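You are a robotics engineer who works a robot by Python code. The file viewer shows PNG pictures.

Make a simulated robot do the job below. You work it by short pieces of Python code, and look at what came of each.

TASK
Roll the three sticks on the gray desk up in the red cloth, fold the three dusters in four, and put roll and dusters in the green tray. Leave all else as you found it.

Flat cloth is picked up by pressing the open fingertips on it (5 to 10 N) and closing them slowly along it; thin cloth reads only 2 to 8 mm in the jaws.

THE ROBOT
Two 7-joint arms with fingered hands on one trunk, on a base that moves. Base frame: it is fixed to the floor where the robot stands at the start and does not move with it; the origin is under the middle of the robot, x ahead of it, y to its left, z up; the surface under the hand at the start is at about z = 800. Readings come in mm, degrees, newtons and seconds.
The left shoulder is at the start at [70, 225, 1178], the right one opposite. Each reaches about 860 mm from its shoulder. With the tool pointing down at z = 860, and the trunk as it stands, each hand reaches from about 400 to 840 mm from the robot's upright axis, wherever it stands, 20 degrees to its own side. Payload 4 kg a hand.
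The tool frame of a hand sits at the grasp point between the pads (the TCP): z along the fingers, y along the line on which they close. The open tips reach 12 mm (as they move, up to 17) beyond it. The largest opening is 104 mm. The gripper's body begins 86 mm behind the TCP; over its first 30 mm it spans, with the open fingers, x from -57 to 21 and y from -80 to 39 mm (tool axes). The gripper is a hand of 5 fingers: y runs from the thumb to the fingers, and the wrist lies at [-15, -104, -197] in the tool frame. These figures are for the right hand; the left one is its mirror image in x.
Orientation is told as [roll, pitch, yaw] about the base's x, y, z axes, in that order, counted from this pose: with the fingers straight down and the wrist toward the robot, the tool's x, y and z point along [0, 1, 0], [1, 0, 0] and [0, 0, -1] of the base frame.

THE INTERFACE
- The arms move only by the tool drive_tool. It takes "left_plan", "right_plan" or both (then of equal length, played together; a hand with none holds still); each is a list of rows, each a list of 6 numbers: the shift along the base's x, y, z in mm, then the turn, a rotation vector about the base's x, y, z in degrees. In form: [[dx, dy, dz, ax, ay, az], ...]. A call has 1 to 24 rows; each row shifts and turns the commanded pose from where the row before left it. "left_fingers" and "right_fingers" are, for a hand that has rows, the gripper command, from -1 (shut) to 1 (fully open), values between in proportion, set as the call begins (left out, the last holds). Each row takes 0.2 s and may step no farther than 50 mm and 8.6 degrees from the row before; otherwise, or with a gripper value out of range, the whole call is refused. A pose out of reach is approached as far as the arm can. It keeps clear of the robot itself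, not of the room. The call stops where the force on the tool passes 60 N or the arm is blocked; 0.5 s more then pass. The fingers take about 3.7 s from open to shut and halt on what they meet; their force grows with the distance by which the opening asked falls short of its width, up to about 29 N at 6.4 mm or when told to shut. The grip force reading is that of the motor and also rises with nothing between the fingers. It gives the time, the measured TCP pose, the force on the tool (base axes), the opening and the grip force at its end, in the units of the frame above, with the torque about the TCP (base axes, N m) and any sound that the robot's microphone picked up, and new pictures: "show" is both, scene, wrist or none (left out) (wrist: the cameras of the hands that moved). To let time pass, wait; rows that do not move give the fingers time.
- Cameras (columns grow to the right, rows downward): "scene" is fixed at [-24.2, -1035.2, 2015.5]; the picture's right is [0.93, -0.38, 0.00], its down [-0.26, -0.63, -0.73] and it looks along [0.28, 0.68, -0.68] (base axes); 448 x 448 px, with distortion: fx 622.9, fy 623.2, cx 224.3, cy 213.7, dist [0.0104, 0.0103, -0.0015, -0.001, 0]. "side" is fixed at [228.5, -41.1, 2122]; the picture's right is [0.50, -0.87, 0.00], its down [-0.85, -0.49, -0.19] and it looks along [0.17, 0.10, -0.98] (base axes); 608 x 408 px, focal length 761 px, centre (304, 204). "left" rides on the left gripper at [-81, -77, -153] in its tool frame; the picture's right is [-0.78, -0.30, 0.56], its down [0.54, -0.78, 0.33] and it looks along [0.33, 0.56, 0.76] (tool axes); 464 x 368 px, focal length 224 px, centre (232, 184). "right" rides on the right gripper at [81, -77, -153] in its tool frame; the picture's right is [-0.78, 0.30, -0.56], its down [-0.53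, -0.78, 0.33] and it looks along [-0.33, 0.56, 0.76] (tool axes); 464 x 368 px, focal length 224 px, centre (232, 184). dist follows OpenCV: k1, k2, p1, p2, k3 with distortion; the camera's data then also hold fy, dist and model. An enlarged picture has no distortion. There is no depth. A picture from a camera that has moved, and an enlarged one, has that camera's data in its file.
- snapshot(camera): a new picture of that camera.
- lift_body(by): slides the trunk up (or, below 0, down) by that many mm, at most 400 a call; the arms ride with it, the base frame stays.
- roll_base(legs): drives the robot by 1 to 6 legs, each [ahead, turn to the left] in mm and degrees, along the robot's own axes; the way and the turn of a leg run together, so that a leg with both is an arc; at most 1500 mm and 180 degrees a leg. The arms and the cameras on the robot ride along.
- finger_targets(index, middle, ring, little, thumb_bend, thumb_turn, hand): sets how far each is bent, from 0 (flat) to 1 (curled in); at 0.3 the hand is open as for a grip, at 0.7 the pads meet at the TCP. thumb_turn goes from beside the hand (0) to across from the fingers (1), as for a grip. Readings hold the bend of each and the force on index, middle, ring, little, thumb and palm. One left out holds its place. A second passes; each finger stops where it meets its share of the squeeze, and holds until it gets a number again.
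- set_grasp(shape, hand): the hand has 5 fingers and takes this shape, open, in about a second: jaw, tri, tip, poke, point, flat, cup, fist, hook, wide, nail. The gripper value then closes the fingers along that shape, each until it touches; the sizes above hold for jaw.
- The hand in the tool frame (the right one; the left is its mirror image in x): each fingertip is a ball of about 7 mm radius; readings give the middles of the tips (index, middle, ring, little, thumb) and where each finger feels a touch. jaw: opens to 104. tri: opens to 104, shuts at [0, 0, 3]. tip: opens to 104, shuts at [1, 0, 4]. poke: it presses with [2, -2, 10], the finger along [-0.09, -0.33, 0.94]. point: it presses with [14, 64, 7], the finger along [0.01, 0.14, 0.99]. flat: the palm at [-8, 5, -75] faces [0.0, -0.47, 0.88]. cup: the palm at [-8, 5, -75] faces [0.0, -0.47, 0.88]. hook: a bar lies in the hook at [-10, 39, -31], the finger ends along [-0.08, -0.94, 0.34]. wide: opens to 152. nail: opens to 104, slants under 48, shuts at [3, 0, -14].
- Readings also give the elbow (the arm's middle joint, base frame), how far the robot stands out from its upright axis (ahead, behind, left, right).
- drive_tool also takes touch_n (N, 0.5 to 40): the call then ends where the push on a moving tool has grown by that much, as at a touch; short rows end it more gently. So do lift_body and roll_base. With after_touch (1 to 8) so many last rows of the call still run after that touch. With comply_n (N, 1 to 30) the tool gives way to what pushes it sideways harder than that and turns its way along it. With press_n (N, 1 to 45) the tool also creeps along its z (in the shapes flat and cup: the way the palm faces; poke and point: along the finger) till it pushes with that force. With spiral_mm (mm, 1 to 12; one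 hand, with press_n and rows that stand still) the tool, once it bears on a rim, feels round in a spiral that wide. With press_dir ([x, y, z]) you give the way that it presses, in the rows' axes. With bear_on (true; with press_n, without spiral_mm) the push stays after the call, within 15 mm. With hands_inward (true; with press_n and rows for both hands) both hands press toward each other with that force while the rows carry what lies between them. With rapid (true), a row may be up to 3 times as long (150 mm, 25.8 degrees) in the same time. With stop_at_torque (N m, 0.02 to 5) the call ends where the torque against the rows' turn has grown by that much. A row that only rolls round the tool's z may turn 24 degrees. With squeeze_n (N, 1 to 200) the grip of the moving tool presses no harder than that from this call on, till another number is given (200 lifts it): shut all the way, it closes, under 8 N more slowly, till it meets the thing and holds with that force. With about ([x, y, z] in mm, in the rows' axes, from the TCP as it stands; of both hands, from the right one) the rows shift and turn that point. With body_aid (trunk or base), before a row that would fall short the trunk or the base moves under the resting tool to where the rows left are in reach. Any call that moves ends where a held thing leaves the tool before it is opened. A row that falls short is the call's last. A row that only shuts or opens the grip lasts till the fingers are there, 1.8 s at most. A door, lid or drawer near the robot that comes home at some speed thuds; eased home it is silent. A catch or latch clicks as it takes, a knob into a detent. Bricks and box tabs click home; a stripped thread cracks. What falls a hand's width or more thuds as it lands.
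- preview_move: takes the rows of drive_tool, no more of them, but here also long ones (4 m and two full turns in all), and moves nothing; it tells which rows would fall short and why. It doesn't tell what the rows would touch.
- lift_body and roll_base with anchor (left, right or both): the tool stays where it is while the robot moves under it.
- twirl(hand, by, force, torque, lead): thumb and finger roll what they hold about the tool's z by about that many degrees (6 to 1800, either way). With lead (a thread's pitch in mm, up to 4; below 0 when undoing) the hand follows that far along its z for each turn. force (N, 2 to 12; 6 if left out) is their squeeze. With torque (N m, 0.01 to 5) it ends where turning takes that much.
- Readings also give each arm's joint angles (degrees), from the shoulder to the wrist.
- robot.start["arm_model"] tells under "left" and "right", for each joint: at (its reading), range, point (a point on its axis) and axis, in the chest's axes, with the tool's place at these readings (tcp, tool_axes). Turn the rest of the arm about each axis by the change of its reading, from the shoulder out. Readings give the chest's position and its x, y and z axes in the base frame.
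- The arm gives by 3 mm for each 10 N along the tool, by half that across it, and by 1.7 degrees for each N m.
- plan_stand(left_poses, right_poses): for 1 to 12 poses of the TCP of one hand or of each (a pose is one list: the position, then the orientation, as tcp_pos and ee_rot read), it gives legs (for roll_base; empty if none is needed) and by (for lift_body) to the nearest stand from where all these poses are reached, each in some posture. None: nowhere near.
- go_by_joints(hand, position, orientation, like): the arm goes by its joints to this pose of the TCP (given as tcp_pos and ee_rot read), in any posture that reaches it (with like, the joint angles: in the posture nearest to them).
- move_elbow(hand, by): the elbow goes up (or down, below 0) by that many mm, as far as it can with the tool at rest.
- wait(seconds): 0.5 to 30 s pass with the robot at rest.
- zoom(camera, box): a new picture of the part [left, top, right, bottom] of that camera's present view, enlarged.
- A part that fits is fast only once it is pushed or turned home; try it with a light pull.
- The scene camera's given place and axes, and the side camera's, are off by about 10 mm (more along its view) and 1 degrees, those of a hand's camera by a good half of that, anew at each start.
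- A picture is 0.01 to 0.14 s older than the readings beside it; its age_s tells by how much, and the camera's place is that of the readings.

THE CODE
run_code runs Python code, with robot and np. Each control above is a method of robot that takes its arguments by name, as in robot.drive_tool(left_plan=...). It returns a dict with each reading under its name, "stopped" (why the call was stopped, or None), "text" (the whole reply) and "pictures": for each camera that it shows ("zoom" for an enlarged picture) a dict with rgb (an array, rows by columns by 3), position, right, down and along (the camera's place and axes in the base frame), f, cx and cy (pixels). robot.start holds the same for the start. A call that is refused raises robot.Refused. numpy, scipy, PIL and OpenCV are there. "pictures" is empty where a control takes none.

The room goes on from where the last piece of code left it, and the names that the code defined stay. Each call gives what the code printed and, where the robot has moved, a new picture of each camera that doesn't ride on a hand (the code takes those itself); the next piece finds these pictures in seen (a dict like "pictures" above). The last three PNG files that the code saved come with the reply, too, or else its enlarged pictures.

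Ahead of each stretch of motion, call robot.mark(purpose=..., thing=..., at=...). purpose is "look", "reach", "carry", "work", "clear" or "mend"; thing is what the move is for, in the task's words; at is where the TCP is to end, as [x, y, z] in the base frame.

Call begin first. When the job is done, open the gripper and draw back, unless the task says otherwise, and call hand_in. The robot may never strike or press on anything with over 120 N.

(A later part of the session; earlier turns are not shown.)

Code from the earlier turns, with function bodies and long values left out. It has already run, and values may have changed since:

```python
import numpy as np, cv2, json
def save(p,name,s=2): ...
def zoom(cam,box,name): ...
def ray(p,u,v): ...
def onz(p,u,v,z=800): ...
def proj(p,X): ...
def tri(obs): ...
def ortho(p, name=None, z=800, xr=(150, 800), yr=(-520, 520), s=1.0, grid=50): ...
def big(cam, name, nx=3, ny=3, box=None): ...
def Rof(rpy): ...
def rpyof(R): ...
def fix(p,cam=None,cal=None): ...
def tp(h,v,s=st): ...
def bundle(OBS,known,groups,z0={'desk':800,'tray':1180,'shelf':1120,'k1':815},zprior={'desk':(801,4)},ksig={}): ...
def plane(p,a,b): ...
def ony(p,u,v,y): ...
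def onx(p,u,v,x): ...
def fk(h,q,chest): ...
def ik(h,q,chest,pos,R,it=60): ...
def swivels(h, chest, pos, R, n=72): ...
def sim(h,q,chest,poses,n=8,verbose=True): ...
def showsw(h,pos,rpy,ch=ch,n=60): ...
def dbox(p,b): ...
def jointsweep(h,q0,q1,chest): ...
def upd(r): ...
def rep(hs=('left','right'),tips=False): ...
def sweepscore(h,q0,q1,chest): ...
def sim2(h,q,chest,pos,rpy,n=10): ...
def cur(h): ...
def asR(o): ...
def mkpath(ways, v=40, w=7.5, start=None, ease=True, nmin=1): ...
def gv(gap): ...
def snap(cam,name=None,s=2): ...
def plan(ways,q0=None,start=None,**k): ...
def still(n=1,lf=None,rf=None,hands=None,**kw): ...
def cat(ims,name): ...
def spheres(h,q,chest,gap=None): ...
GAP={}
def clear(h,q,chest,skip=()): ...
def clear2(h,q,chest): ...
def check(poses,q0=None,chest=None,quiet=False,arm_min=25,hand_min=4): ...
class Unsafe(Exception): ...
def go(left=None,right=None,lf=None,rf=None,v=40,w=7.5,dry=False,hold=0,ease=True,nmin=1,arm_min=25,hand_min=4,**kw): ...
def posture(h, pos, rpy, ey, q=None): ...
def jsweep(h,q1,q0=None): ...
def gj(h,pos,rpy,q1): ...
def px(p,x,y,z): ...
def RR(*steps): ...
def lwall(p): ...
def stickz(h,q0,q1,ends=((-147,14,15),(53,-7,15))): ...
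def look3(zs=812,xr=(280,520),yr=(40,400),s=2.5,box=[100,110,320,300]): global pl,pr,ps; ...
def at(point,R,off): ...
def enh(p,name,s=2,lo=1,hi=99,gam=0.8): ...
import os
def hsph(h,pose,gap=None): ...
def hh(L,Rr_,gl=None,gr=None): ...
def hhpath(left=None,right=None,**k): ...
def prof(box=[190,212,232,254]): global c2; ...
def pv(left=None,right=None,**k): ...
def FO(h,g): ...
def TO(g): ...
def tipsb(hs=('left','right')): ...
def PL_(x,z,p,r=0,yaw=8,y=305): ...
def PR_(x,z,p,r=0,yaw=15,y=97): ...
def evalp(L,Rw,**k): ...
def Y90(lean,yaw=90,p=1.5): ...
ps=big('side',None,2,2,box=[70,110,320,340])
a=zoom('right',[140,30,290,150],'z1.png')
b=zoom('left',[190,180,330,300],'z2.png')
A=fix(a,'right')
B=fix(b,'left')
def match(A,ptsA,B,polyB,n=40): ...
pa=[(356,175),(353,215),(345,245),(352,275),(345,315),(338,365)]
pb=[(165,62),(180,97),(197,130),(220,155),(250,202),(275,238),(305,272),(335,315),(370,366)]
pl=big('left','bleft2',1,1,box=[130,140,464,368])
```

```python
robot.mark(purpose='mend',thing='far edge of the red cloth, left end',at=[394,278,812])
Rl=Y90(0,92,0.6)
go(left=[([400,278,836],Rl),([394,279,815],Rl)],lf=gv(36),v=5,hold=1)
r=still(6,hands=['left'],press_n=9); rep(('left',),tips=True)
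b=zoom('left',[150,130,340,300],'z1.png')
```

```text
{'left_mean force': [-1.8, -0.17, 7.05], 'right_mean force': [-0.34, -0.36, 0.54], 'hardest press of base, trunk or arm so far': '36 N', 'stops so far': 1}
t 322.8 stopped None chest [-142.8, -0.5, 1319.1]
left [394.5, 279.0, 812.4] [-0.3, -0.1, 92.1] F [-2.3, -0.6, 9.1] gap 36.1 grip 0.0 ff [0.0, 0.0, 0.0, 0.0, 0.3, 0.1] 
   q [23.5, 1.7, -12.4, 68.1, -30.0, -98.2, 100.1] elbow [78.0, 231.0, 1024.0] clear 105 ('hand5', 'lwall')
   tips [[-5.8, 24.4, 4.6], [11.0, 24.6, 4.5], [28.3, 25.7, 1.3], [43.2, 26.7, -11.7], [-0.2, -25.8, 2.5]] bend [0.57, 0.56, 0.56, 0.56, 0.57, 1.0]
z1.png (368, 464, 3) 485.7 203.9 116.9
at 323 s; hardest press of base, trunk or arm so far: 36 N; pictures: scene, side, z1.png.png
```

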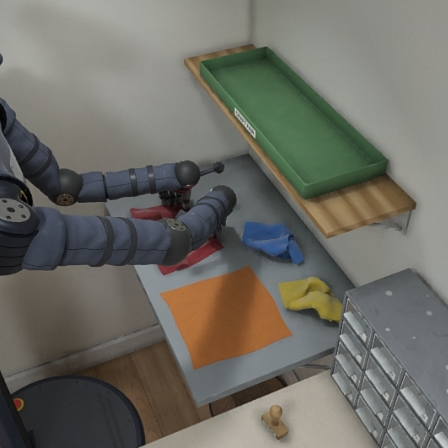

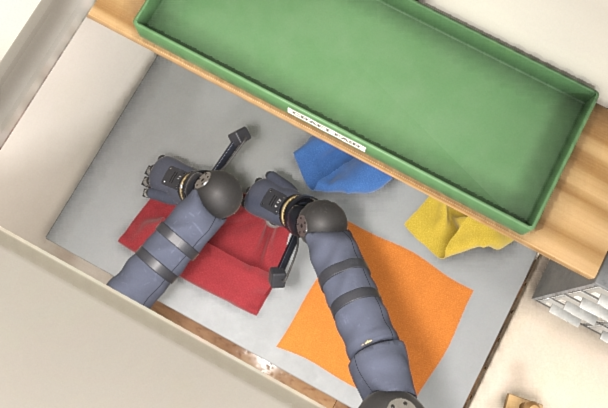

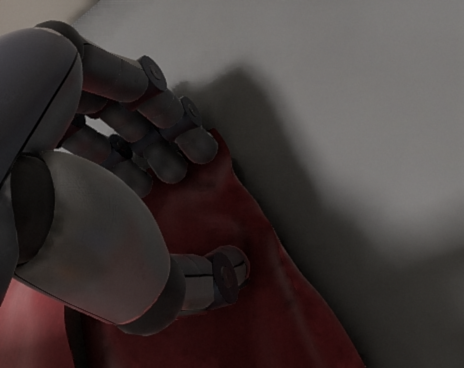

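```python
rows=[[0,0,0,-0.7,0,0]]+[[0,-1.2,0,0,0,0]]*7+[[0]*6]*3
r=upd(robot.drive_tool(left_plan=rows,left_fingers=-1,press_n=9,squeeze_n=20))
r=upd(robot.drive_tool(left_plan=[[0,0,8,0,0,0],[-1,0,12,0,0,0],[-2,0,12,0,0,0]],right_plan=[[-2,0,2,0,0,0],[-3,0,2,0,0,0],[-3,0,2,0,0,0]]))
rep(tips=True)
a=zoom('right',[40,0,330,290],'z1.png')
b=zoom('left',[130,150,380,368],'z2.png')
```

```text
t 327.0 stopped None chest [-141.2, 0.3, 1319.1]
left [390.3, 270.8, 838.9] [-0.1, 1.0, 92.2] F [-0.1, 0.4, -0.6] gap 0.0 grip 20.6 ff [0.0, 0.0, 0.1, 0.1, 0.0, 0.1] 
   q [22.7, 1.4, -12.1, 74.7, -30.1, -103.2, 97.2] elbow [74.0, 229.0, 1022.0] clear 119 ('hand7', 'lwall')
   tips [[-7.5, 15.5, 4.4], [11.0, -5.2, 1.6], [27.9, -0.2, 1.3], [42.7, 2.1, -12.3], [0.0, 5.2, 1.3]] bend [0.62, 0.73, 0.72, 0.72, 0.7, 1.0]
right [414.2, 114.5, 842.3] [-5.2, 1.0, 87.9] F [0.3, -0.1, 0.3] gap 0.0 grip 19.7 ff [0.0, 0.0, 0.0, 0.0, 0.0, 0.0] 
   q [61.4, -0.5, -93.4, 47.2, 96.6, -39.1, -53.7] elbow [217.0, -202.0, 1160.0] clear 103 ('hand14', 'shelf')
   tips [[6.2, 4.5, 4.0], [-11.6, 0.4, 3.4], [-28.3, -0.1, -0.6], [-42.2, 1.8, -11.7], [-0.4, -6.1, 4.7]] bend [0.7, 0.71, 0.72, 0.72, 0.7, 1.0]
z1.png (368, 464, 3) 284.7 291.6 233.5
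z2.png (368, 464, 3) 378.8 193.2 57.4
at 327 s; hardest press of base, trunk or arm so far: 36 N; pictures: scene, side, z1.png.png, z2.png.png
```

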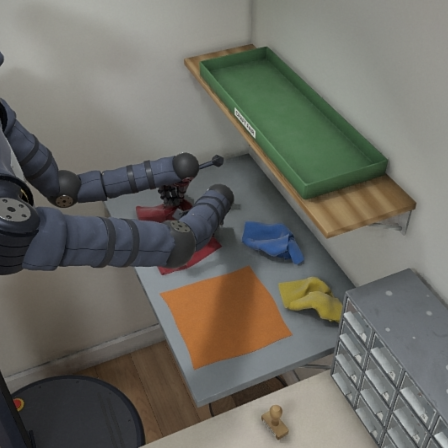

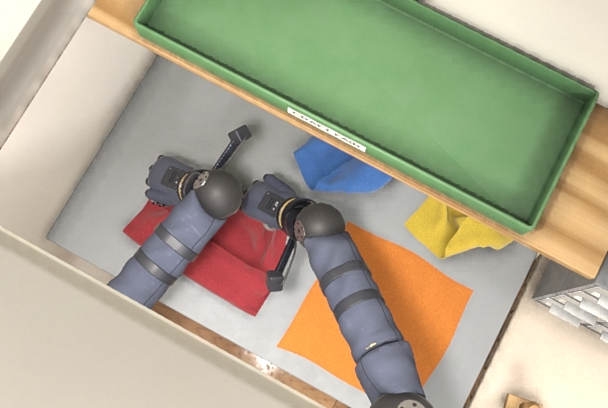

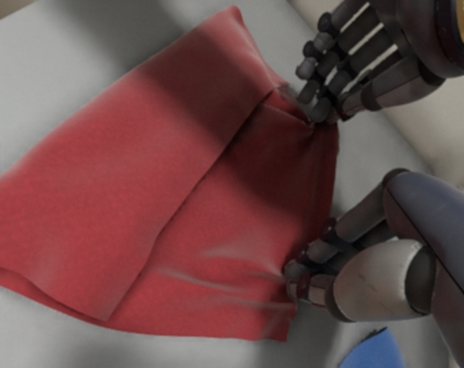

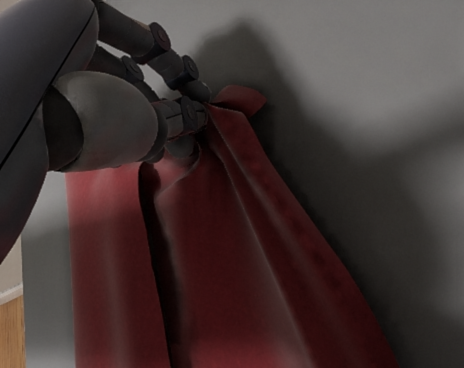

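```python
robot.mark(purpose='work',thing='red cloth: wrap the tail over the bundle',at=[254,271,836])
L=[([360,271,848],Y90(-9,91,1)),([315,271,856],Y90(-22,90,1)),([277,271,851],Y90(-35,90,1)),([256,271,838],Y90(-44,90,1))]
Rw=[([372,113,846],Y90(-14,89,1)),([315,112,851],Y90(-28,90,1)),([262,111,846],Y90(-45,90,1)),([231,110,832],Y90(-57,90,1))]
print(evalp(L,Rw))
if go(left=L,right=Rw,dry=True):
    go(left=L[:3],right=Rw[:3],v=16,w=5)
    rep()
    ps=big('side',None,2,2,box=[70,110,320,340]); ortho(fix(ps),'o1.png',z=815,xr=(190,470),yr=(40,400),s=2.5)
    a=zoom('right',[40,0,330,290],'z1.png')
    b=zoom('left',[130,100,420,368],'z2.png')
```

```text
{'left': (96, 59, 277, 13, np.float64(0.0)), 'right': (126, 47, -228, 27, np.float64(0.0)), 'hh': (28, 13, 8)}
 chk left 8 rows q [-23.  10. -18. 111. -51. -69. 138.] elbow [-182.  277. 1012.] err 0.0 margin 13 arm 96 ('fore0.0', 'lwall') hand 59 ('hand8', 'desk')
 chk right 8 rows q [  31.   14. -102.   96.  -38.  -53.   18.] elbow [  94. -288. 1040.] err 0.0 margin 27 arm 126 ('fore0.8', 'shelf') hand 47 ('hand10', 'desk')
8 rows; every row is in reach
t 329.7 stopped None chest [-141.3, 0.2, 1318.5]
left [277.4, 270.1, 851.6] [-35.0, 0.9, 89.5] F [-0.3, 0.2, -1.6] gap 0.0 grip 19.9 ff [0.0, 0.1, 0.0, 0.1, 0.0, 0.1] 
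   q [-14.2, 13.6, -21.1, 112.9, -39.9, -82.9, 127.5] elbow [-132.0, 296.0, 1001.0] clear 78 ('fore0.0', 'lwall')
right [261.5, 110.4, 845.2] [-44.8, 0.4, 89.4] F [-2.3, -0.8, 3.8] gap 0.0 grip 19.8 ff [0.0, 0.0, 0.0, 0.0, 0.0, 0.0] 
   q [40.9, 15.3, -100.0, 98.9, -14.7, -49.0, 13.8] elbow [137.0, -293.0, 1072.0] clear 270 ('fore0.0', 'table')
z1.png (368, 464, 3) 284.7 291.6 233.5
z2.png (368, 464, 3) 308.1 173.0 115.3
at 331 s; hardest press of base, trunk or arm so far: 36 N; pictures: scene, side, o1.png, z1.png.png, z2.png.png
```

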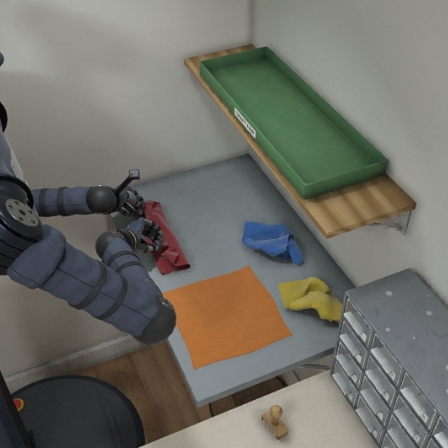

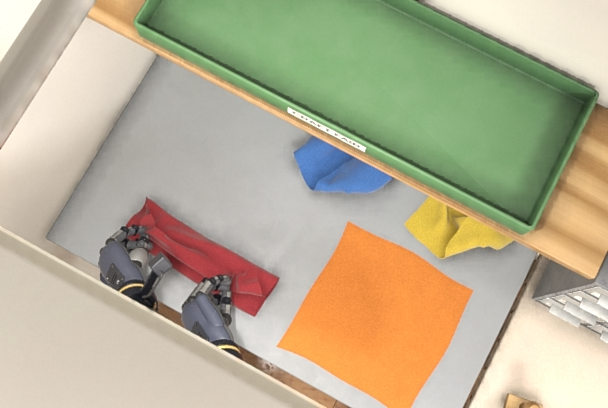

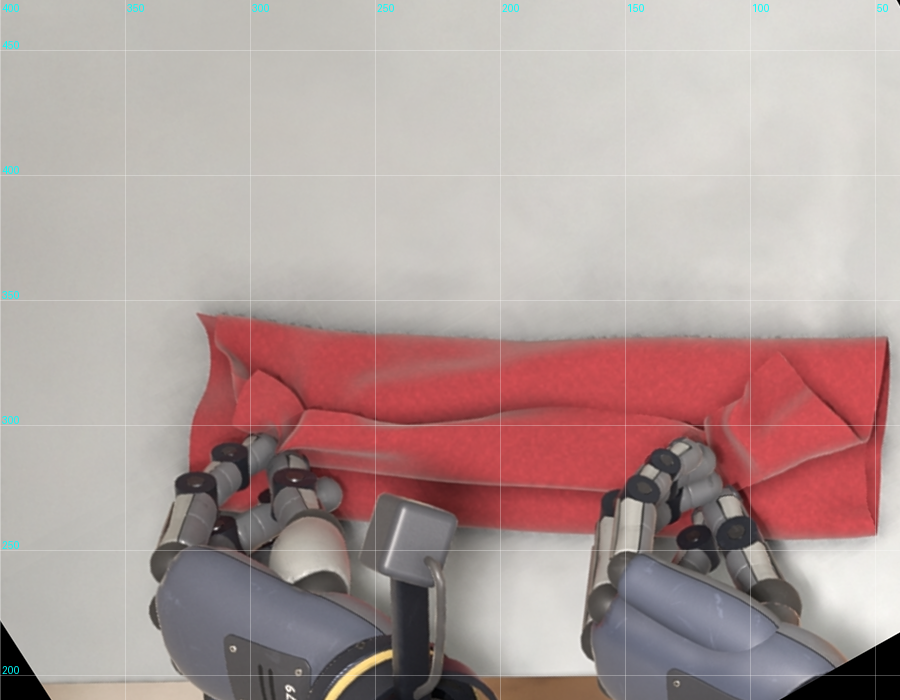

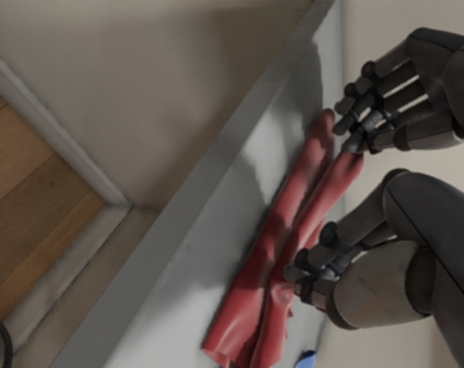

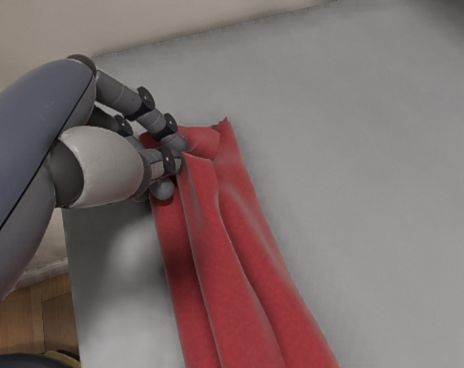

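```python
L=[([264,271,850],Y90(-55,90,1)),([255,271,848],Y90(-74,90,1))]
Rw=[([242,110,838],Y90(-75,90,1)),([226,109,832],Y90(-108,90,1))]
print(evalp(L,Rw)); go(left=L,right=Rw,dry=True)
for h,P_ in (('left',L[-1]),('right',Rw[-1])):
    print(h,[(s[2],s[0].round(0).tolist(),s[1]) for s in hsph(h,P_) if s[0][2]-s[1]<815])
```

```text
{'left': (65, 41, 308, 1, np.float64(149.1)), 'right': (121, 14, -206, 23, np.float64(0.0)), 'hh': (23, 13, 8)}
 chk left 10 rows q [-40.  -0.  -9. 101. -85. -44. 171.] elbow [-270.  221. 1054.] err 149.1 margin 1 arm 65 ('fore0.0', 'lwall') hand 41 ('hand10', 'desk')
 chk right 10 rows q [  22.   -0. -114.   53.  -95.  -78.   40.] elbow [  43. -206. 1009.] err 0.0 margin 23 arm 121 ('fore0.8', 'desk') hand 14 ('hand10', 'desk')
10 rows; left hand would fall short: row 9 (row 9: joint 7 at its end (1 is at the shoulder); short by 2.0 mm and 4.0 degrees; another posture of the arm reaches the last pose; with body_aid the robot looks for a place from which the rows are in reach)
left fingertips at the last pose, as now bent (base frame): [[262.0, 287.0, 853.0], [252.0, 264.0, 838.0], [248.0, 271.0, 821.0], [232.0, 274.0, 810.0], [256.0, 277.0, 848.0]]
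right fingertips at the last pose, as now bent (base frame): [[232.0, 110.0, 827.0], [226.0, 113.0, 845.0], [217.0, 113.0, 859.0], [202.0, 116.0, 868.0], [226.0, 105.0, 835.0]]
left [(2, [247.0, 279.0, 821.0], 8), (3, [225.0, 276.0, 812.0], 8), (6, [195.0, 294.0, 820.0], 10)]
right [(7, [159.0, 143.0, 803.0], 14), (9, [139.0, 139.0, 816.0], 16), (10, [182.0, 71.0, 818.0], 13), (11, [148.0, 87.0, 807.0], 22), (12, [112.0, 91.0, 811.0], 35), (13, [78.0, 47.0, 800.0], 42), (14, [32.0, 8.0, 785.0], 44), (15, [90.0, 27.0, 693.0], 26)]
at 331 s; hardest press of base, trunk or arm so far: 36 N; pictures: scene, side
```

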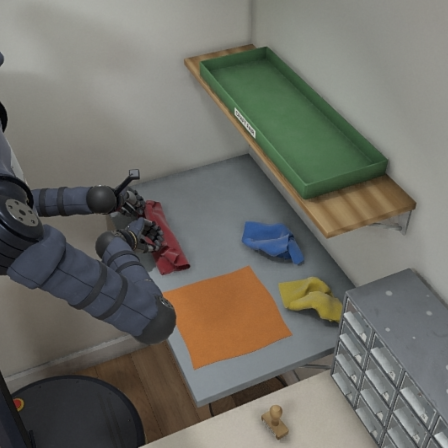

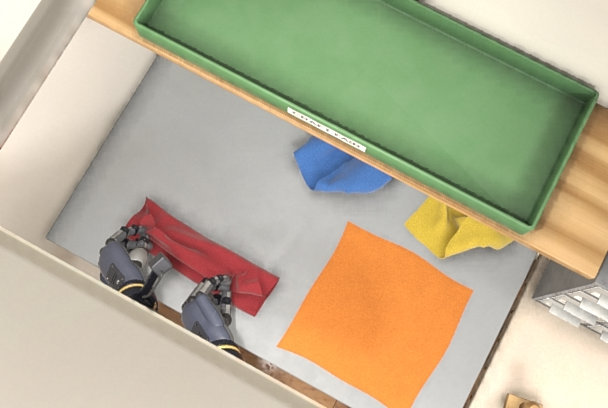

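```python
L=[([264,271,850],Y90(-52,85,1)),([254,272,846],Y90(-68,78,1))]
Rw=[([244,110,840],Y90(-72,90,1)),([229,109,833],Y90(-100,90,1))]
print(evalp(L,Rw))
go(left=L,right=Rw,v=12,w=6)
rep()
ps=big('side',None,2,2,box=[70,110,320,340]); ortho(fix(ps),'o1.png',z=815,xr=(180,400),yr=(30,370),s=2.8)
c=zoom('scene',[110,185,210,285],'z3.png'); enh(c,'z3e',2,gam=1); os.remove('z3.png.png')
b=zoom('left',[130,100,420,368],'z2.png')
```

```text
{'left': (52, 33, 321, 5, np.float64(98.6)), 'right': (127, 19, -229, 27, np.float64(0.0)), 'hh': (27, 13, 8)}
t 333.4 stopped None chest [-141.3, 0.3, 1319.3]
left [255.3, 272.3, 846.4] [-65.4, -9.6, 84.6] F [0.4, -0.1, -1.7] gap 0.0 grip 19.8 ff [0.0, 0.0, 0.0, 0.0, 0.0, 0.0] 
   q [-28.1, 8.9, -17.0, 99.2, -88.8, -53.6, 172.5] elbow [-209.0, 270.0, 1022.0] clear 102 ('fore0.0', 'lwall')
right [229.1, 109.8, 833.0] [-100.3, 0.0, 89.0] F [-3.9, -2.7, 5.5] gap 0.0 grip 2.8 ff [0.0, 0.0, 0.0, 0.0, 0.0, 0.1] 
   q [23.4, 3.6, -112.2, 62.7, -89.2, -72.8, 36.6] elbow [53.0, -227.0, 1013.0] clear 234 ('fore0.2', 'table')
z3.png (448, 448, 3) 2789.4 511.7 128.5
z2.png (368, 464, 3) 308.1 173.0 115.3
at 333 s; hardest press of base, trunk or arm so far: 36 N; pictures: scene, side, o1.png, z3e.png, z2.png.png
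```

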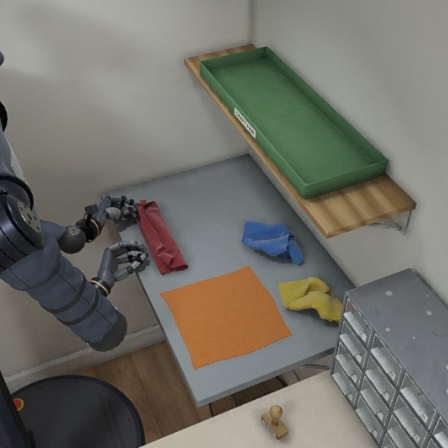

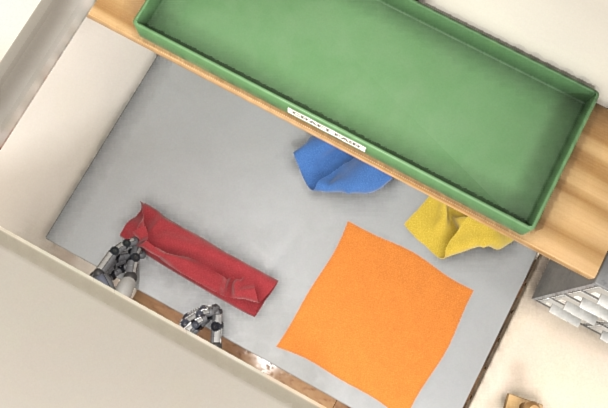

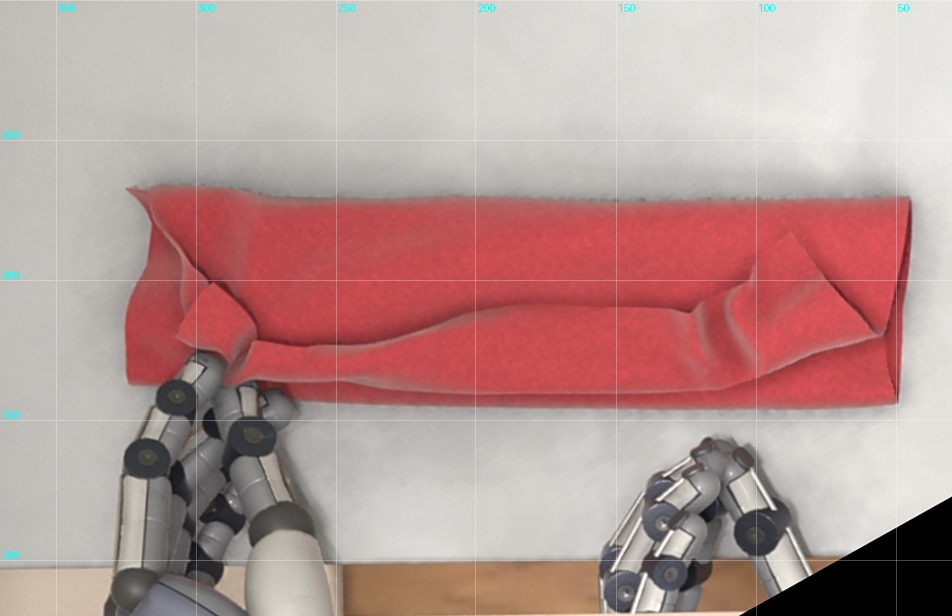

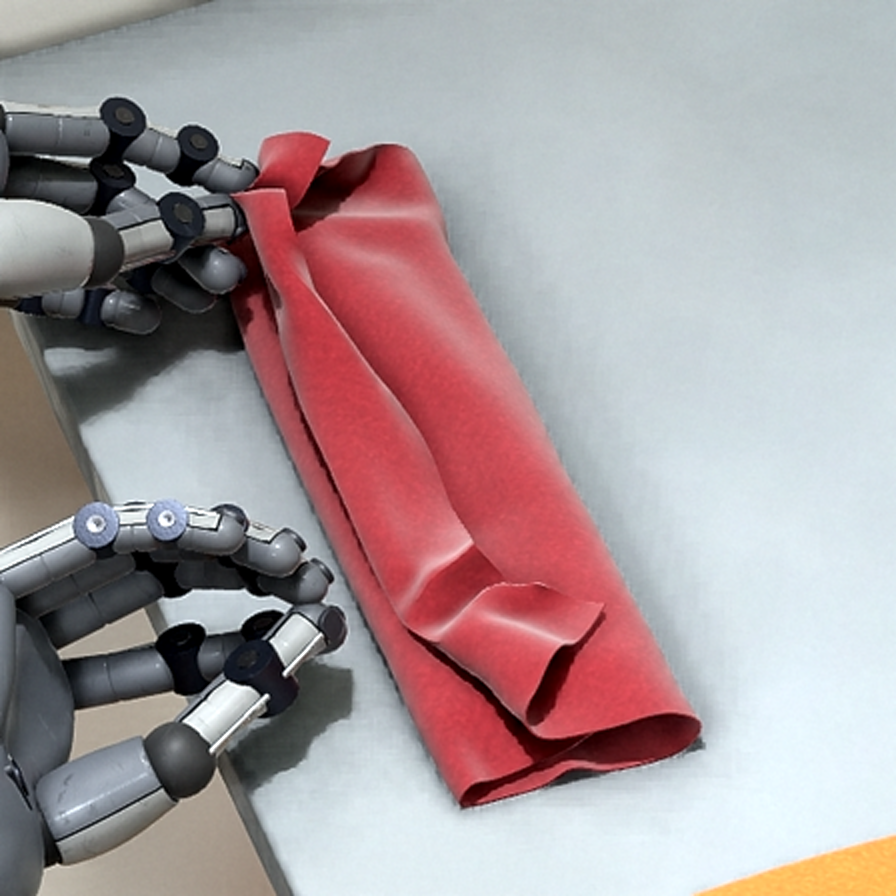

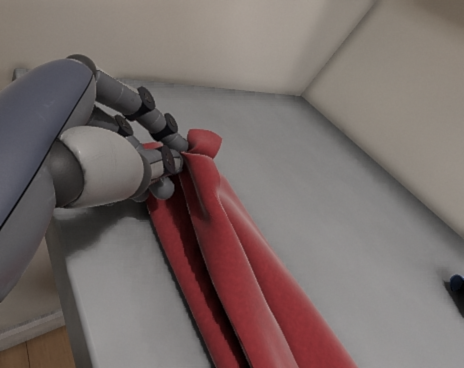

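```python
c=zoom('scene',[140,235,195,290],'z3.png'); C=fix(c,'scene'); enh(c,'z3e',2,gam=1); os.remove('z3.png.png')
d=zoom('side',[195,255,290,320],'z4.png'); D=fix(d,'side'); enh(d,'z4e',2,gam=1); os.remove('z4.png.png')
```

```text
z3.png (448, 448, 3) 5074.9 686.6 -173.7
z4.png (408, 608, 3) 4778.9 690.0 -320.1
at 333 s; hardest press of base, trunk or arm so far: 36 N; pictures: z3e.png, z4e.png
```

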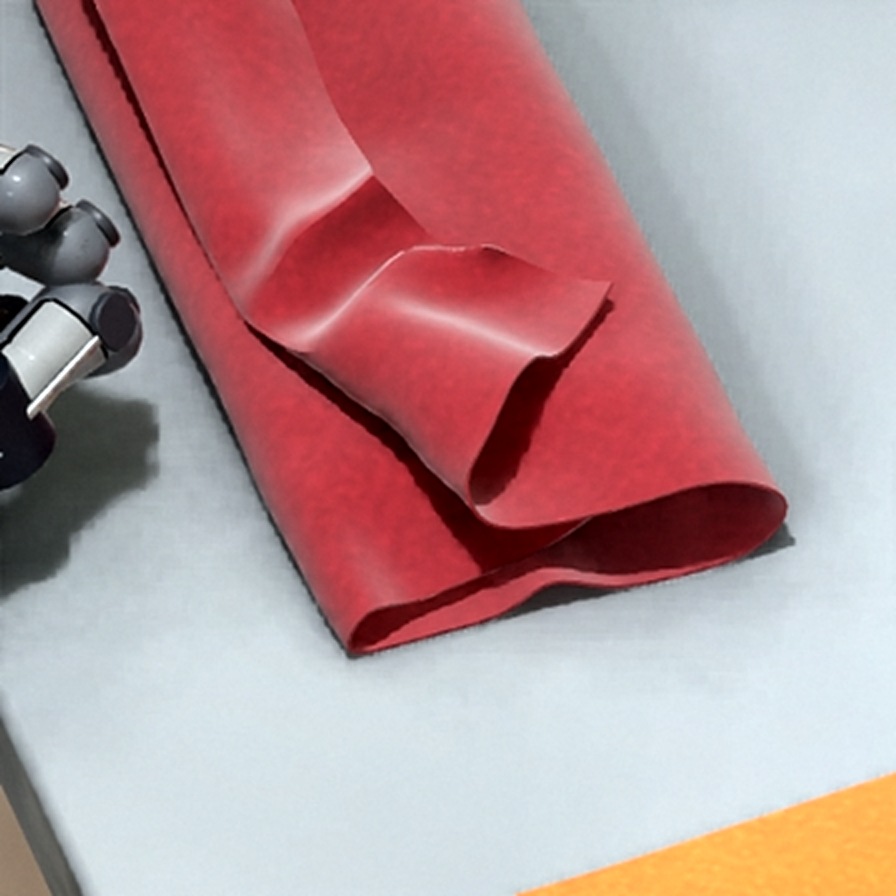

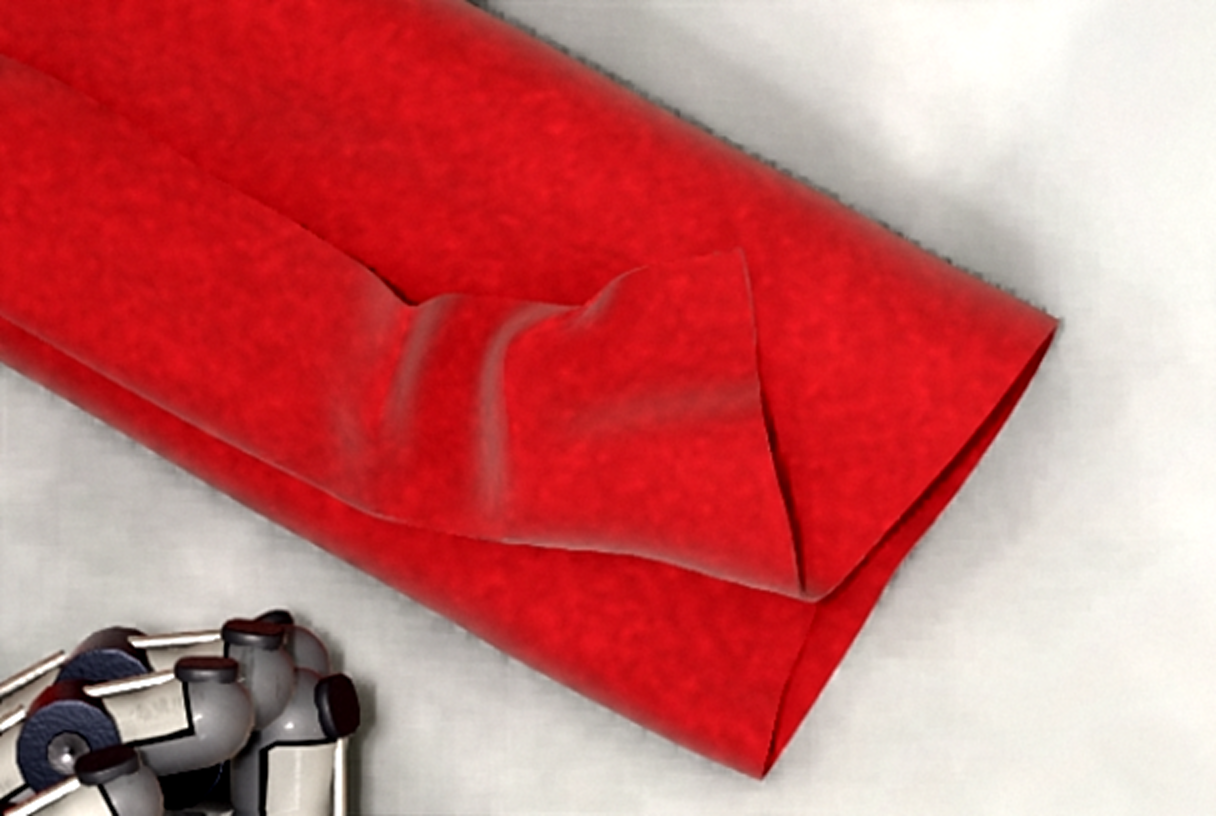

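```python
pts={'corner':((612,284),(742,249)),'tunnel1':((372,175),(412,305)),'tunnel2':((405,250),(580,307)),'edge3':((490,246),(625,272)),'sideridge':((542,356),(762,400)),'foldend':((475,495),(808,598)),'near fold':((350,640),(764,777)),'far fold':((787,510),(1058,320)),'fold mid':((245,318),(385,515))}
for k,(p1,p2) in pts.items(): X,e=tri([(C,p1[0]/2,p1[1]/2),(D,p2[0]/2,p2[1]/2)]); print(k,X.round(1),e)
```

```text
corner [316.2  86.7 826.8] [0.3, 0.3]
tunnel1 [287.2 121.3 832. ] [0.5, 0.5]
tunnel2 [292.6 102.9 830.6] [6.3, 6.3]
edge3 [302.7  99.3 830. ] [3.1, 3.1]
sideridge [299.6  73.9 828.9] [0.3, 0.3]
foldend [280.4  55.6 822. ] [0.3, 0.3]
near fold [256.5  50.3 803.5] [0.3, 0.3]
far fold [330.4  45.9 806.6] [0.3, 0.3]
fold mid [261.1 112.  817.9] [0.8, 0.8]
at 333 s; hardest press of base, trunk or arm so far: 36 N; pictures: none, as the robot has not moved
```

```python
def IO(h,g): return [6 if h=='right' else -6,g/2+7,4.2]
G=50; Rr=RR(('y',16),('z',42))
W=[([236,108,856],Y90(-80,88,1)),([268,100,880],Y90(-35,70,5)),at([322,122,862],Rr,IO('right',G)),at([320,122,836],Rr,IO('right',G))]
GAP['right']=50
print(evalp(None,W),hhpath(None,W),hh(cur('left'),at([222,122,812],Rr,IO('right',G)),None,50))
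go(right=W,dry=True)
```

```text
{'right': (131, 26, -220, 25, np.float64(0.0))} (26, 15, 15) (-7, 15, 15)
 chk right 18 rows q [ 37.   2. -67.  81.  27. -75.  23.] elbow [ 135. -220. 1061.] err 0.0 margin 25 arm 131 ('fore0.8', 'desk') hand 26 ('hand10', 'desk')
18 rows; every row is in reach
at 333 s; hardest press of base, trunk or arm so far: 36 N; pictures: scene, side
```

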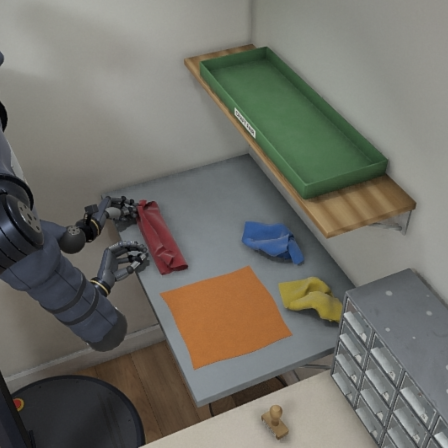

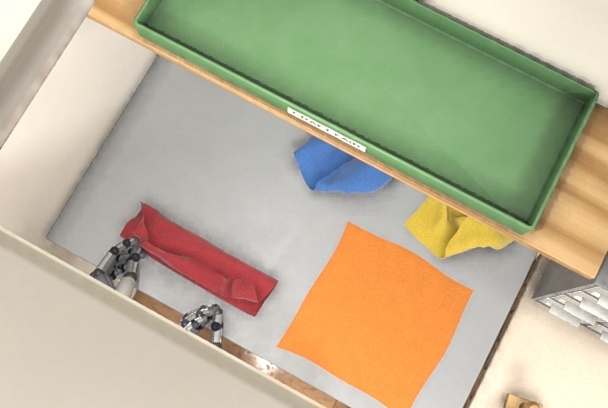

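```python
Rr=RR(('y',13),('z',58))
print([hh(cur('left'),at([x,122,z],Rr,IO('right',G)),None,50) for x,z in ((320,836),(270,828),(240,820),(222,812))])
W=[([236,108,856],Y90(-80,88,1)),([268,100,880],Y90(-35,74,5)),at([320,122,862],Rr,IO('right',G)),at([318,122,836],Rr,IO('right',G))]
robot.mark(purpose='mend',thing='red cloth: folded-back end of the tail',at=W[-1][0].round(0).tolist())
go(right=W,rf=gv(G),v=30,w=7.5)
GAP['right']=None
rep(); tipsb(('right',))
a=zoom('right',[100,60,330,290],'z1.png')
b=zoom('left',[130,100,420,368],'z2.png')
```

```text
[(67, 15, 15), (37, 15, 15), (27, 15, 15), (26, 15, 15)]
t 337.3 stopped None chest [-141.5, 0.1, 1319.3]
left [255.3, 272.5, 846.2] [-65.4, -9.6, 84.6] F [0.7, -0.1, -1.8] gap 0.0 grip 19.8 ff [0.1, 0.0, 0.1, 0.0, 0.1, 0.0] 
   q [-28.0, 8.9, -17.1, 99.1, -88.7, -53.7, 172.6] elbow [-208.0, 270.0, 1022.0] clear 102 ('fore0.0', 'lwall')
right [307.7, 93.1, 847.4] [0.3, 13.2, 58.0] F [-0.3, 0.5, 0.4] gap 49.9 grip 0.0 ff [0.1, 0.0, 0.0, 0.0, 0.1, 0.0] 
   q [43.5, 6.6, -74.3, 80.2, 39.4, -65.4, 10.3] elbow [159.0, -244.0, 1084.0] clear 175 ('hand14', 'shelf')
right [[319.2, 121.0, 836.2], [332.7, 113.4, 836.7], [347.8, 106.8, 839.9], [362.5, 101.1, 850.9], [290.2, 65.3, 851.2]]
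z1.png (368, 464, 3) 359.0 259.2 198.4
z2.png (368, 464, 3) 308.1 173.0 115.3
at 337 s; hardest press of base, trunk or arm so far: 36 N; pictures: scene, side, z1.png.png, z2.png.png
```

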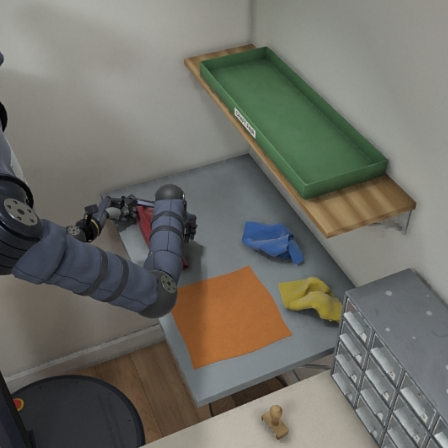

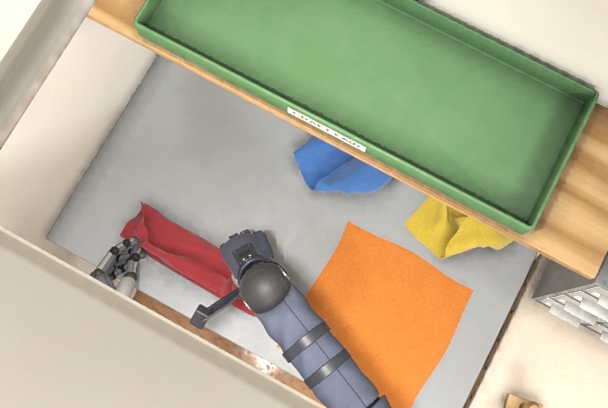

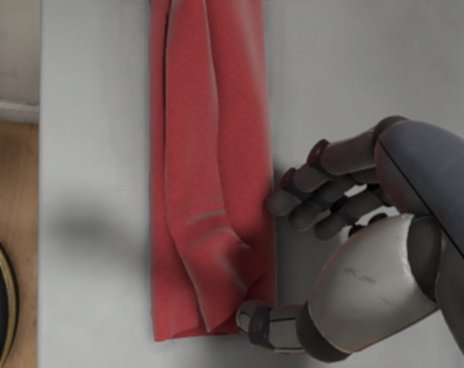

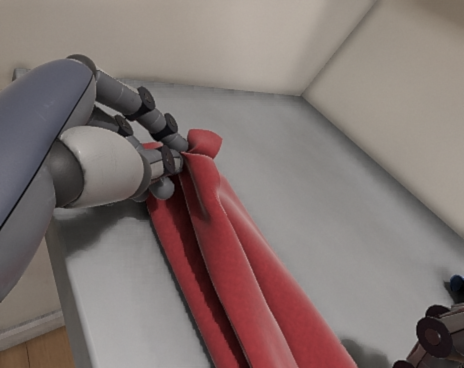

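```python
I_=IO('right',G)
go(right=[at([312,121,831],Rr,I_),at([295,121,830.5],Rr,I_),at([278,121,830.5],Rr,I_),at([262,121,830.5],Rr,I_)],v=9)
rep(('right',))
a=zoom('right',[100,60,330,290],'z1.png')
b=zoom('left',[200,170,440,368],'z2.png')
c=zoom('scene',[120,200,210,290],'z3.png')
```

```text
t 339.2 stopped None chest [-141.5, 0.2, 1318.9]
right [250.4, 91.7, 842.2] [-0.2, 13.0, 57.8] F [0.8, -0.6, -0.6] gap 49.9 grip 0.1 ff [0.1, 0.0, 0.0, 0.0, 0.0, 0.0] 
   q [39.3, 9.6, -77.8, 90.9, 32.6, -68.3, 18.5] elbow [140.0, -261.0, 1067.0] clear 231 ('hand14', 'shelf')
z1.png (368, 464, 3) 359.0 259.2 198.4
z2.png (368, 464, 3) 417.0 68.4 26.0
z3.png (448, 448, 3) 3100.0 518.9 68.2
at 340 s; hardest press of base, trunk or arm so far: 36 N; pictures: scene, side, z1.png.png, z2.png.png, z3.png.png
```

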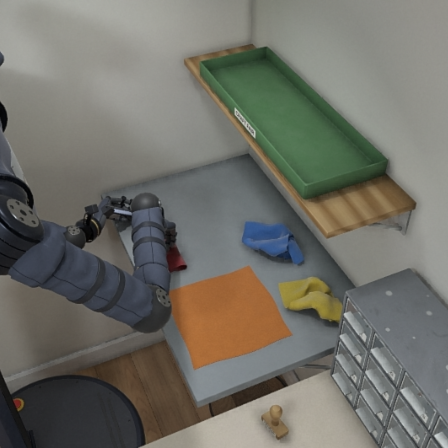

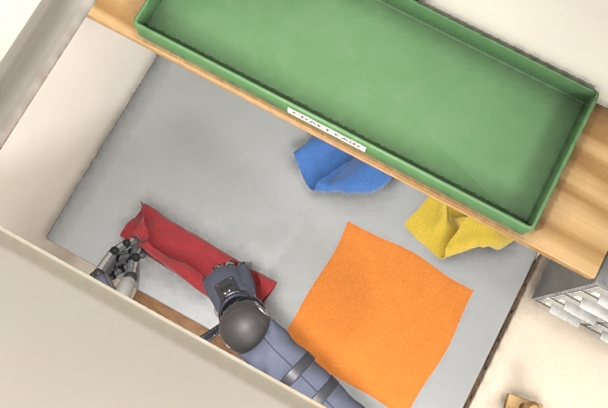

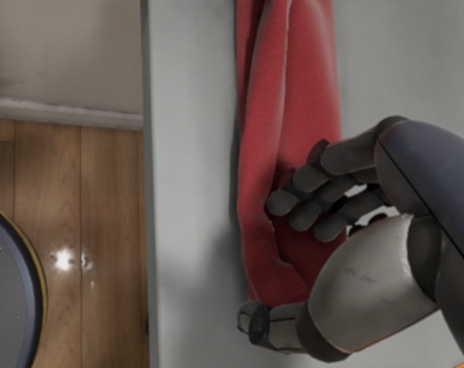

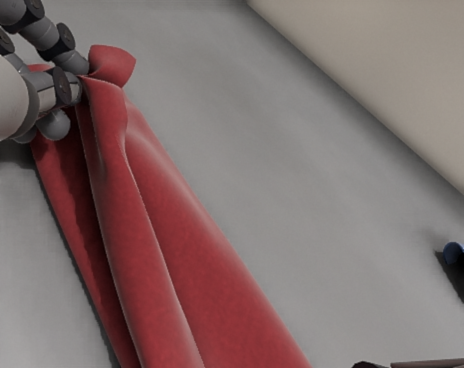

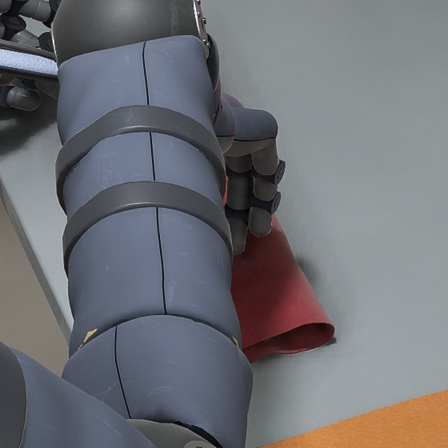

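```python
go(right=[at([244,121,830],Rr,I_),at([228,121,825],Rr,I_),at([213,121,820],Rr,I_)],v=9)
rep(('right',))
a=zoom('right',[130,40,360,270],'z1.png')
b=zoom('left',[160,170,440,368],'z2.png')
ps=big('side',None,2,2,box=[70,110,320,340]); ortho(fix(ps),'o1.png',z=812,xr=(180,400),yr=(30,370),s=2.8)
```

```text
t 341.3 stopped None chest [-141.4, 0.1, 1318.9]
right [202.4, 92.0, 830.4] [-0.2, 13.1, 57.9] F [1.9, 0.3, 0.8] gap 49.9 grip 0.0 ff [0.0, 0.0, 0.0, 0.0, 0.0, 0.0] 
   q [34.7, 10.7, -80.4, 96.5, 26.5, -70.0, 23.4] elbow [118.0, -267.0, 1051.0] clear 257 ('fore0.0', 'table')
z1.png (368, 464, 3) 359.0 211.2 230.4
z2.png (368, 464, 3) 371.8 119.3 63.1
at 341 s; hardest press of base, trunk or arm so far: 36 N; pictures: scene, side, z1.png.png, z2.png.png, o1.png
```

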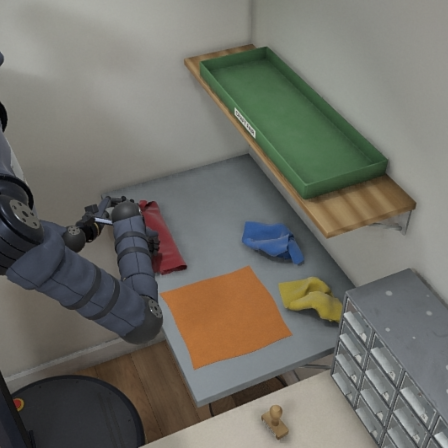

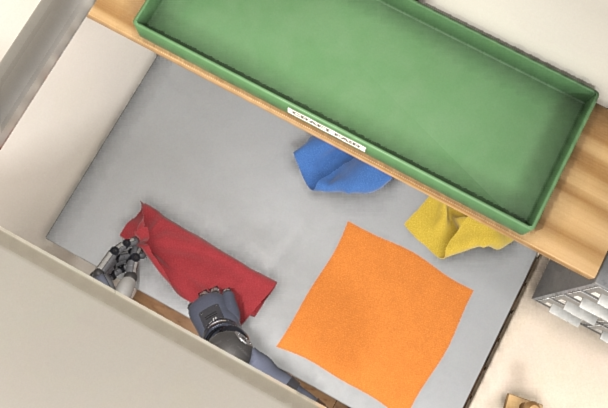

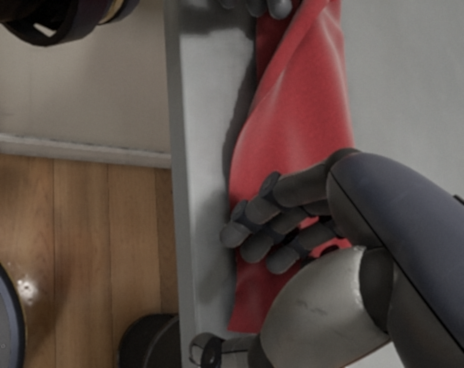

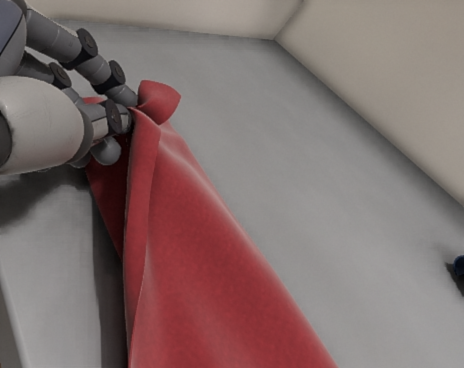

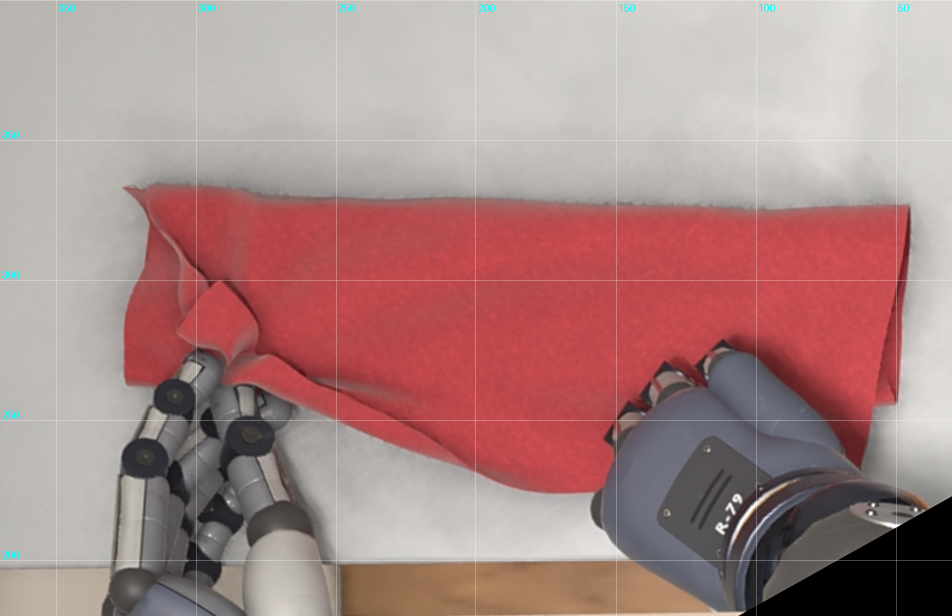

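```python
robot.mark(purpose='clear',thing='red cloth: left end of the tail',at=[215,275,850])
Rl=Y90(-62,80,1)
go(left=[([240,274,843],Rl)],right=[([198,88,850],Rr)],v=6)
rep(('left',))
go(left=[([236,274,843],Rl)],lf=gv(30),nmin=6,ease=False)
go(left=[([212,274,846],Y90(-60,80,1))],v=10)
rep(); tipsb(('left',))
b=zoom('left',[160,130,440,368],'z2.png')
ps=big('side',None,2,2,box=[70,110,320,340]); ortho(fix(ps),'o1.png',z=812,xr=(180,400),yr=(30,370),s=2.8)
c=zoom('scene',[115,185,185,255],'z3.png')
```

```text
t 342.6 stopped None chest [-141.5, -0.1, 1319.6]
left [239.8, 273.6, 842.7] [-61.4, -8.4, 84.3] F [2.1, -0.3, -0.6] gap 0.0 grip 20.2 ff [0.0, 0.0, 0.0, 0.0, 0.0, 0.1] 
   q [-29.5, 12.3, -19.8, 102.5, -81.5, -57.0, 167.5] elbow [-214.0, 289.0, 1029.0] clear 84 ('fore0.0', 'lwall')
t 346.2 stopped None chest [-141.5, 0.1, 1319.6]
left [212.3, 274.0, 846.2] [-59.8, -8.1, 84.1] F [1.5, -0.6, -1.0] gap 31.6 grip 0.1 ff [0.0, 0.0, 0.0, 0.0, 0.0, 0.0] 
   q [-34.1, 13.0, -19.8, 106.2, -81.5, -57.6, 166.9] elbow [-237.0, 293.0, 1041.9] clear 79 ('fore0.0', 'lwall')
right [198.6, 88.4, 850.2] [0.2, 12.9, 58.3] F [-0.1, -0.3, -0.6] gap 49.9 grip 0.0 ff [0.0, 0.1, 0.1, 0.0, 0.0, 0.0] 
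   q [35.4, 11.8, -79.7, 100.5, 27.6, -72.6, 23.8] elbow [121.0, -274.0, 1055.0] clear 259 ('fore0.0', 'table')
left [[221.4, 294.7, 852.4], [212.4, 298.6, 838.1], [200.8, 301.2, 826.1], [182.0, 306.3, 819.6], [212.3, 251.0, 842.0]]
z2.png (368, 464, 3) 346.9 126.9 83.5
z3.png (448, 448, 3) 3987.8 699.1 183.5
at 346 s; hardest press of base, trunk or arm so far: 36 N; pictures: scene, side, z2.png.png, o1.png, z3.png.png
```

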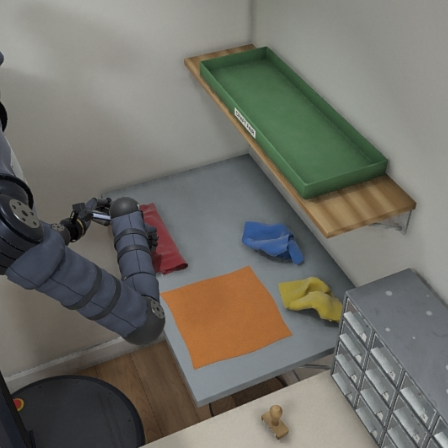

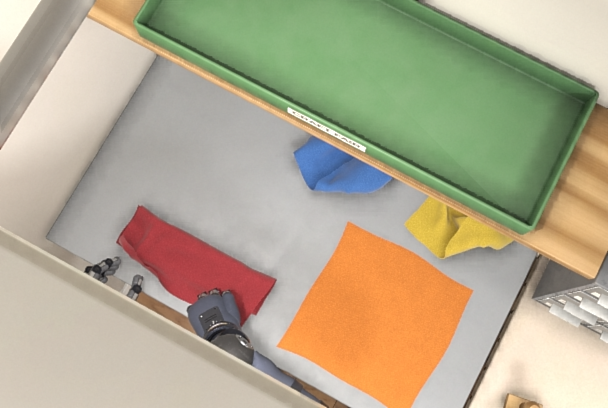

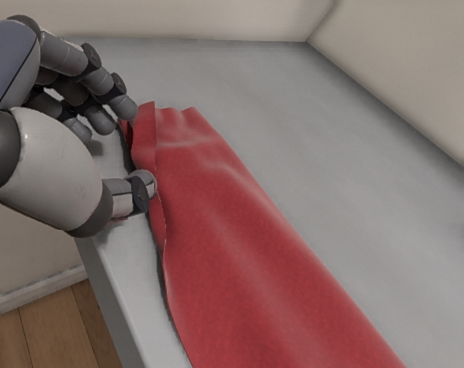

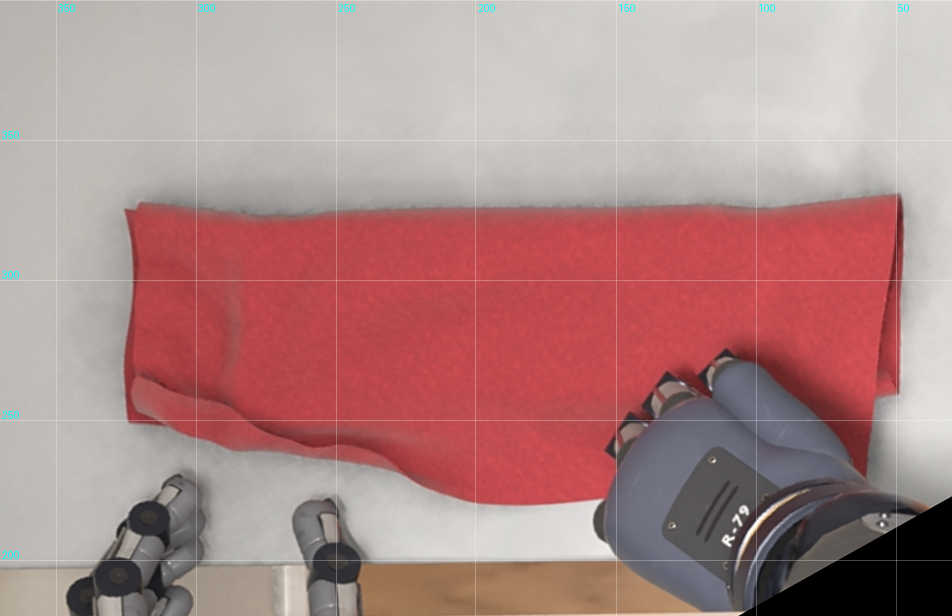

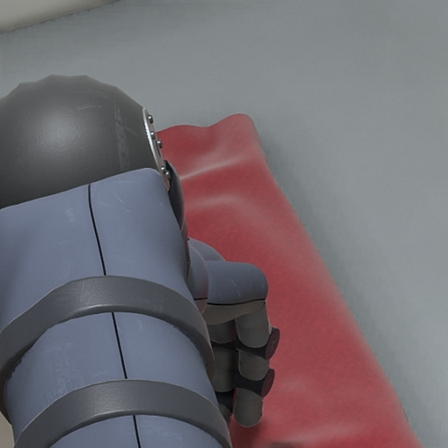

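```python
G=50; GAP['left']=50
RlS=RR(('y',12),('z',18))
tgt=at([290,296,850],RlS,FO('l',G))
L=[([225,276,872],Y90(-35,75,3)),([255,280,878],Y90(-10,45,8)),tgt]
Rw=[([215,70,868],Rr),([240,40,880],RR(('y',8),('z',48))),([260,20,885],RR(('y',4),('z',40)))]
print(evalp(L,Rw)); go(left=L,right=Rw,dry=True)
q,e=posture('left',tgt[0],tgt[1],305); print(e); jsweep('left',q)
```

```text
{'left': (-61, 66, 435, 14, np.float64(0.0)), 'right': (210, 97, -276, 33, np.float64(0.0)), 'hh': (38, 15, 15)}
 chk left 14 rows q [ -4.  41. -20. 117.  17. -79.  51.] elbow [ -72.  435. 1064.] err 0.0 margin 14 arm -61 ('fore0.0', 'lwall') hand 66 ('hand10', 'desk')
 chk right 14 rows q [ 33.  24. -71. 111.  20. -70.  35.] elbow [ 100. -343. 1063.] err 0.0 margin 33 arm 210 ('fore0.0', 'desk') hand 97 ('hand10', 'desk')
14 rows; every row is in reach
6.204156601113425e-05
 jsweep left [ -9.  14.   1. 117.   5. -84.  22.] elbow [-102.  305. 1000.] arm 69 ('fore0.0', 'lwall') hand 41 ('hand10', 'desk') mid [239. 334. 817.] zmin 817.0
at 346 s; hardest press of base, trunk or arm so far: 36 N; pictures: scene, side
```

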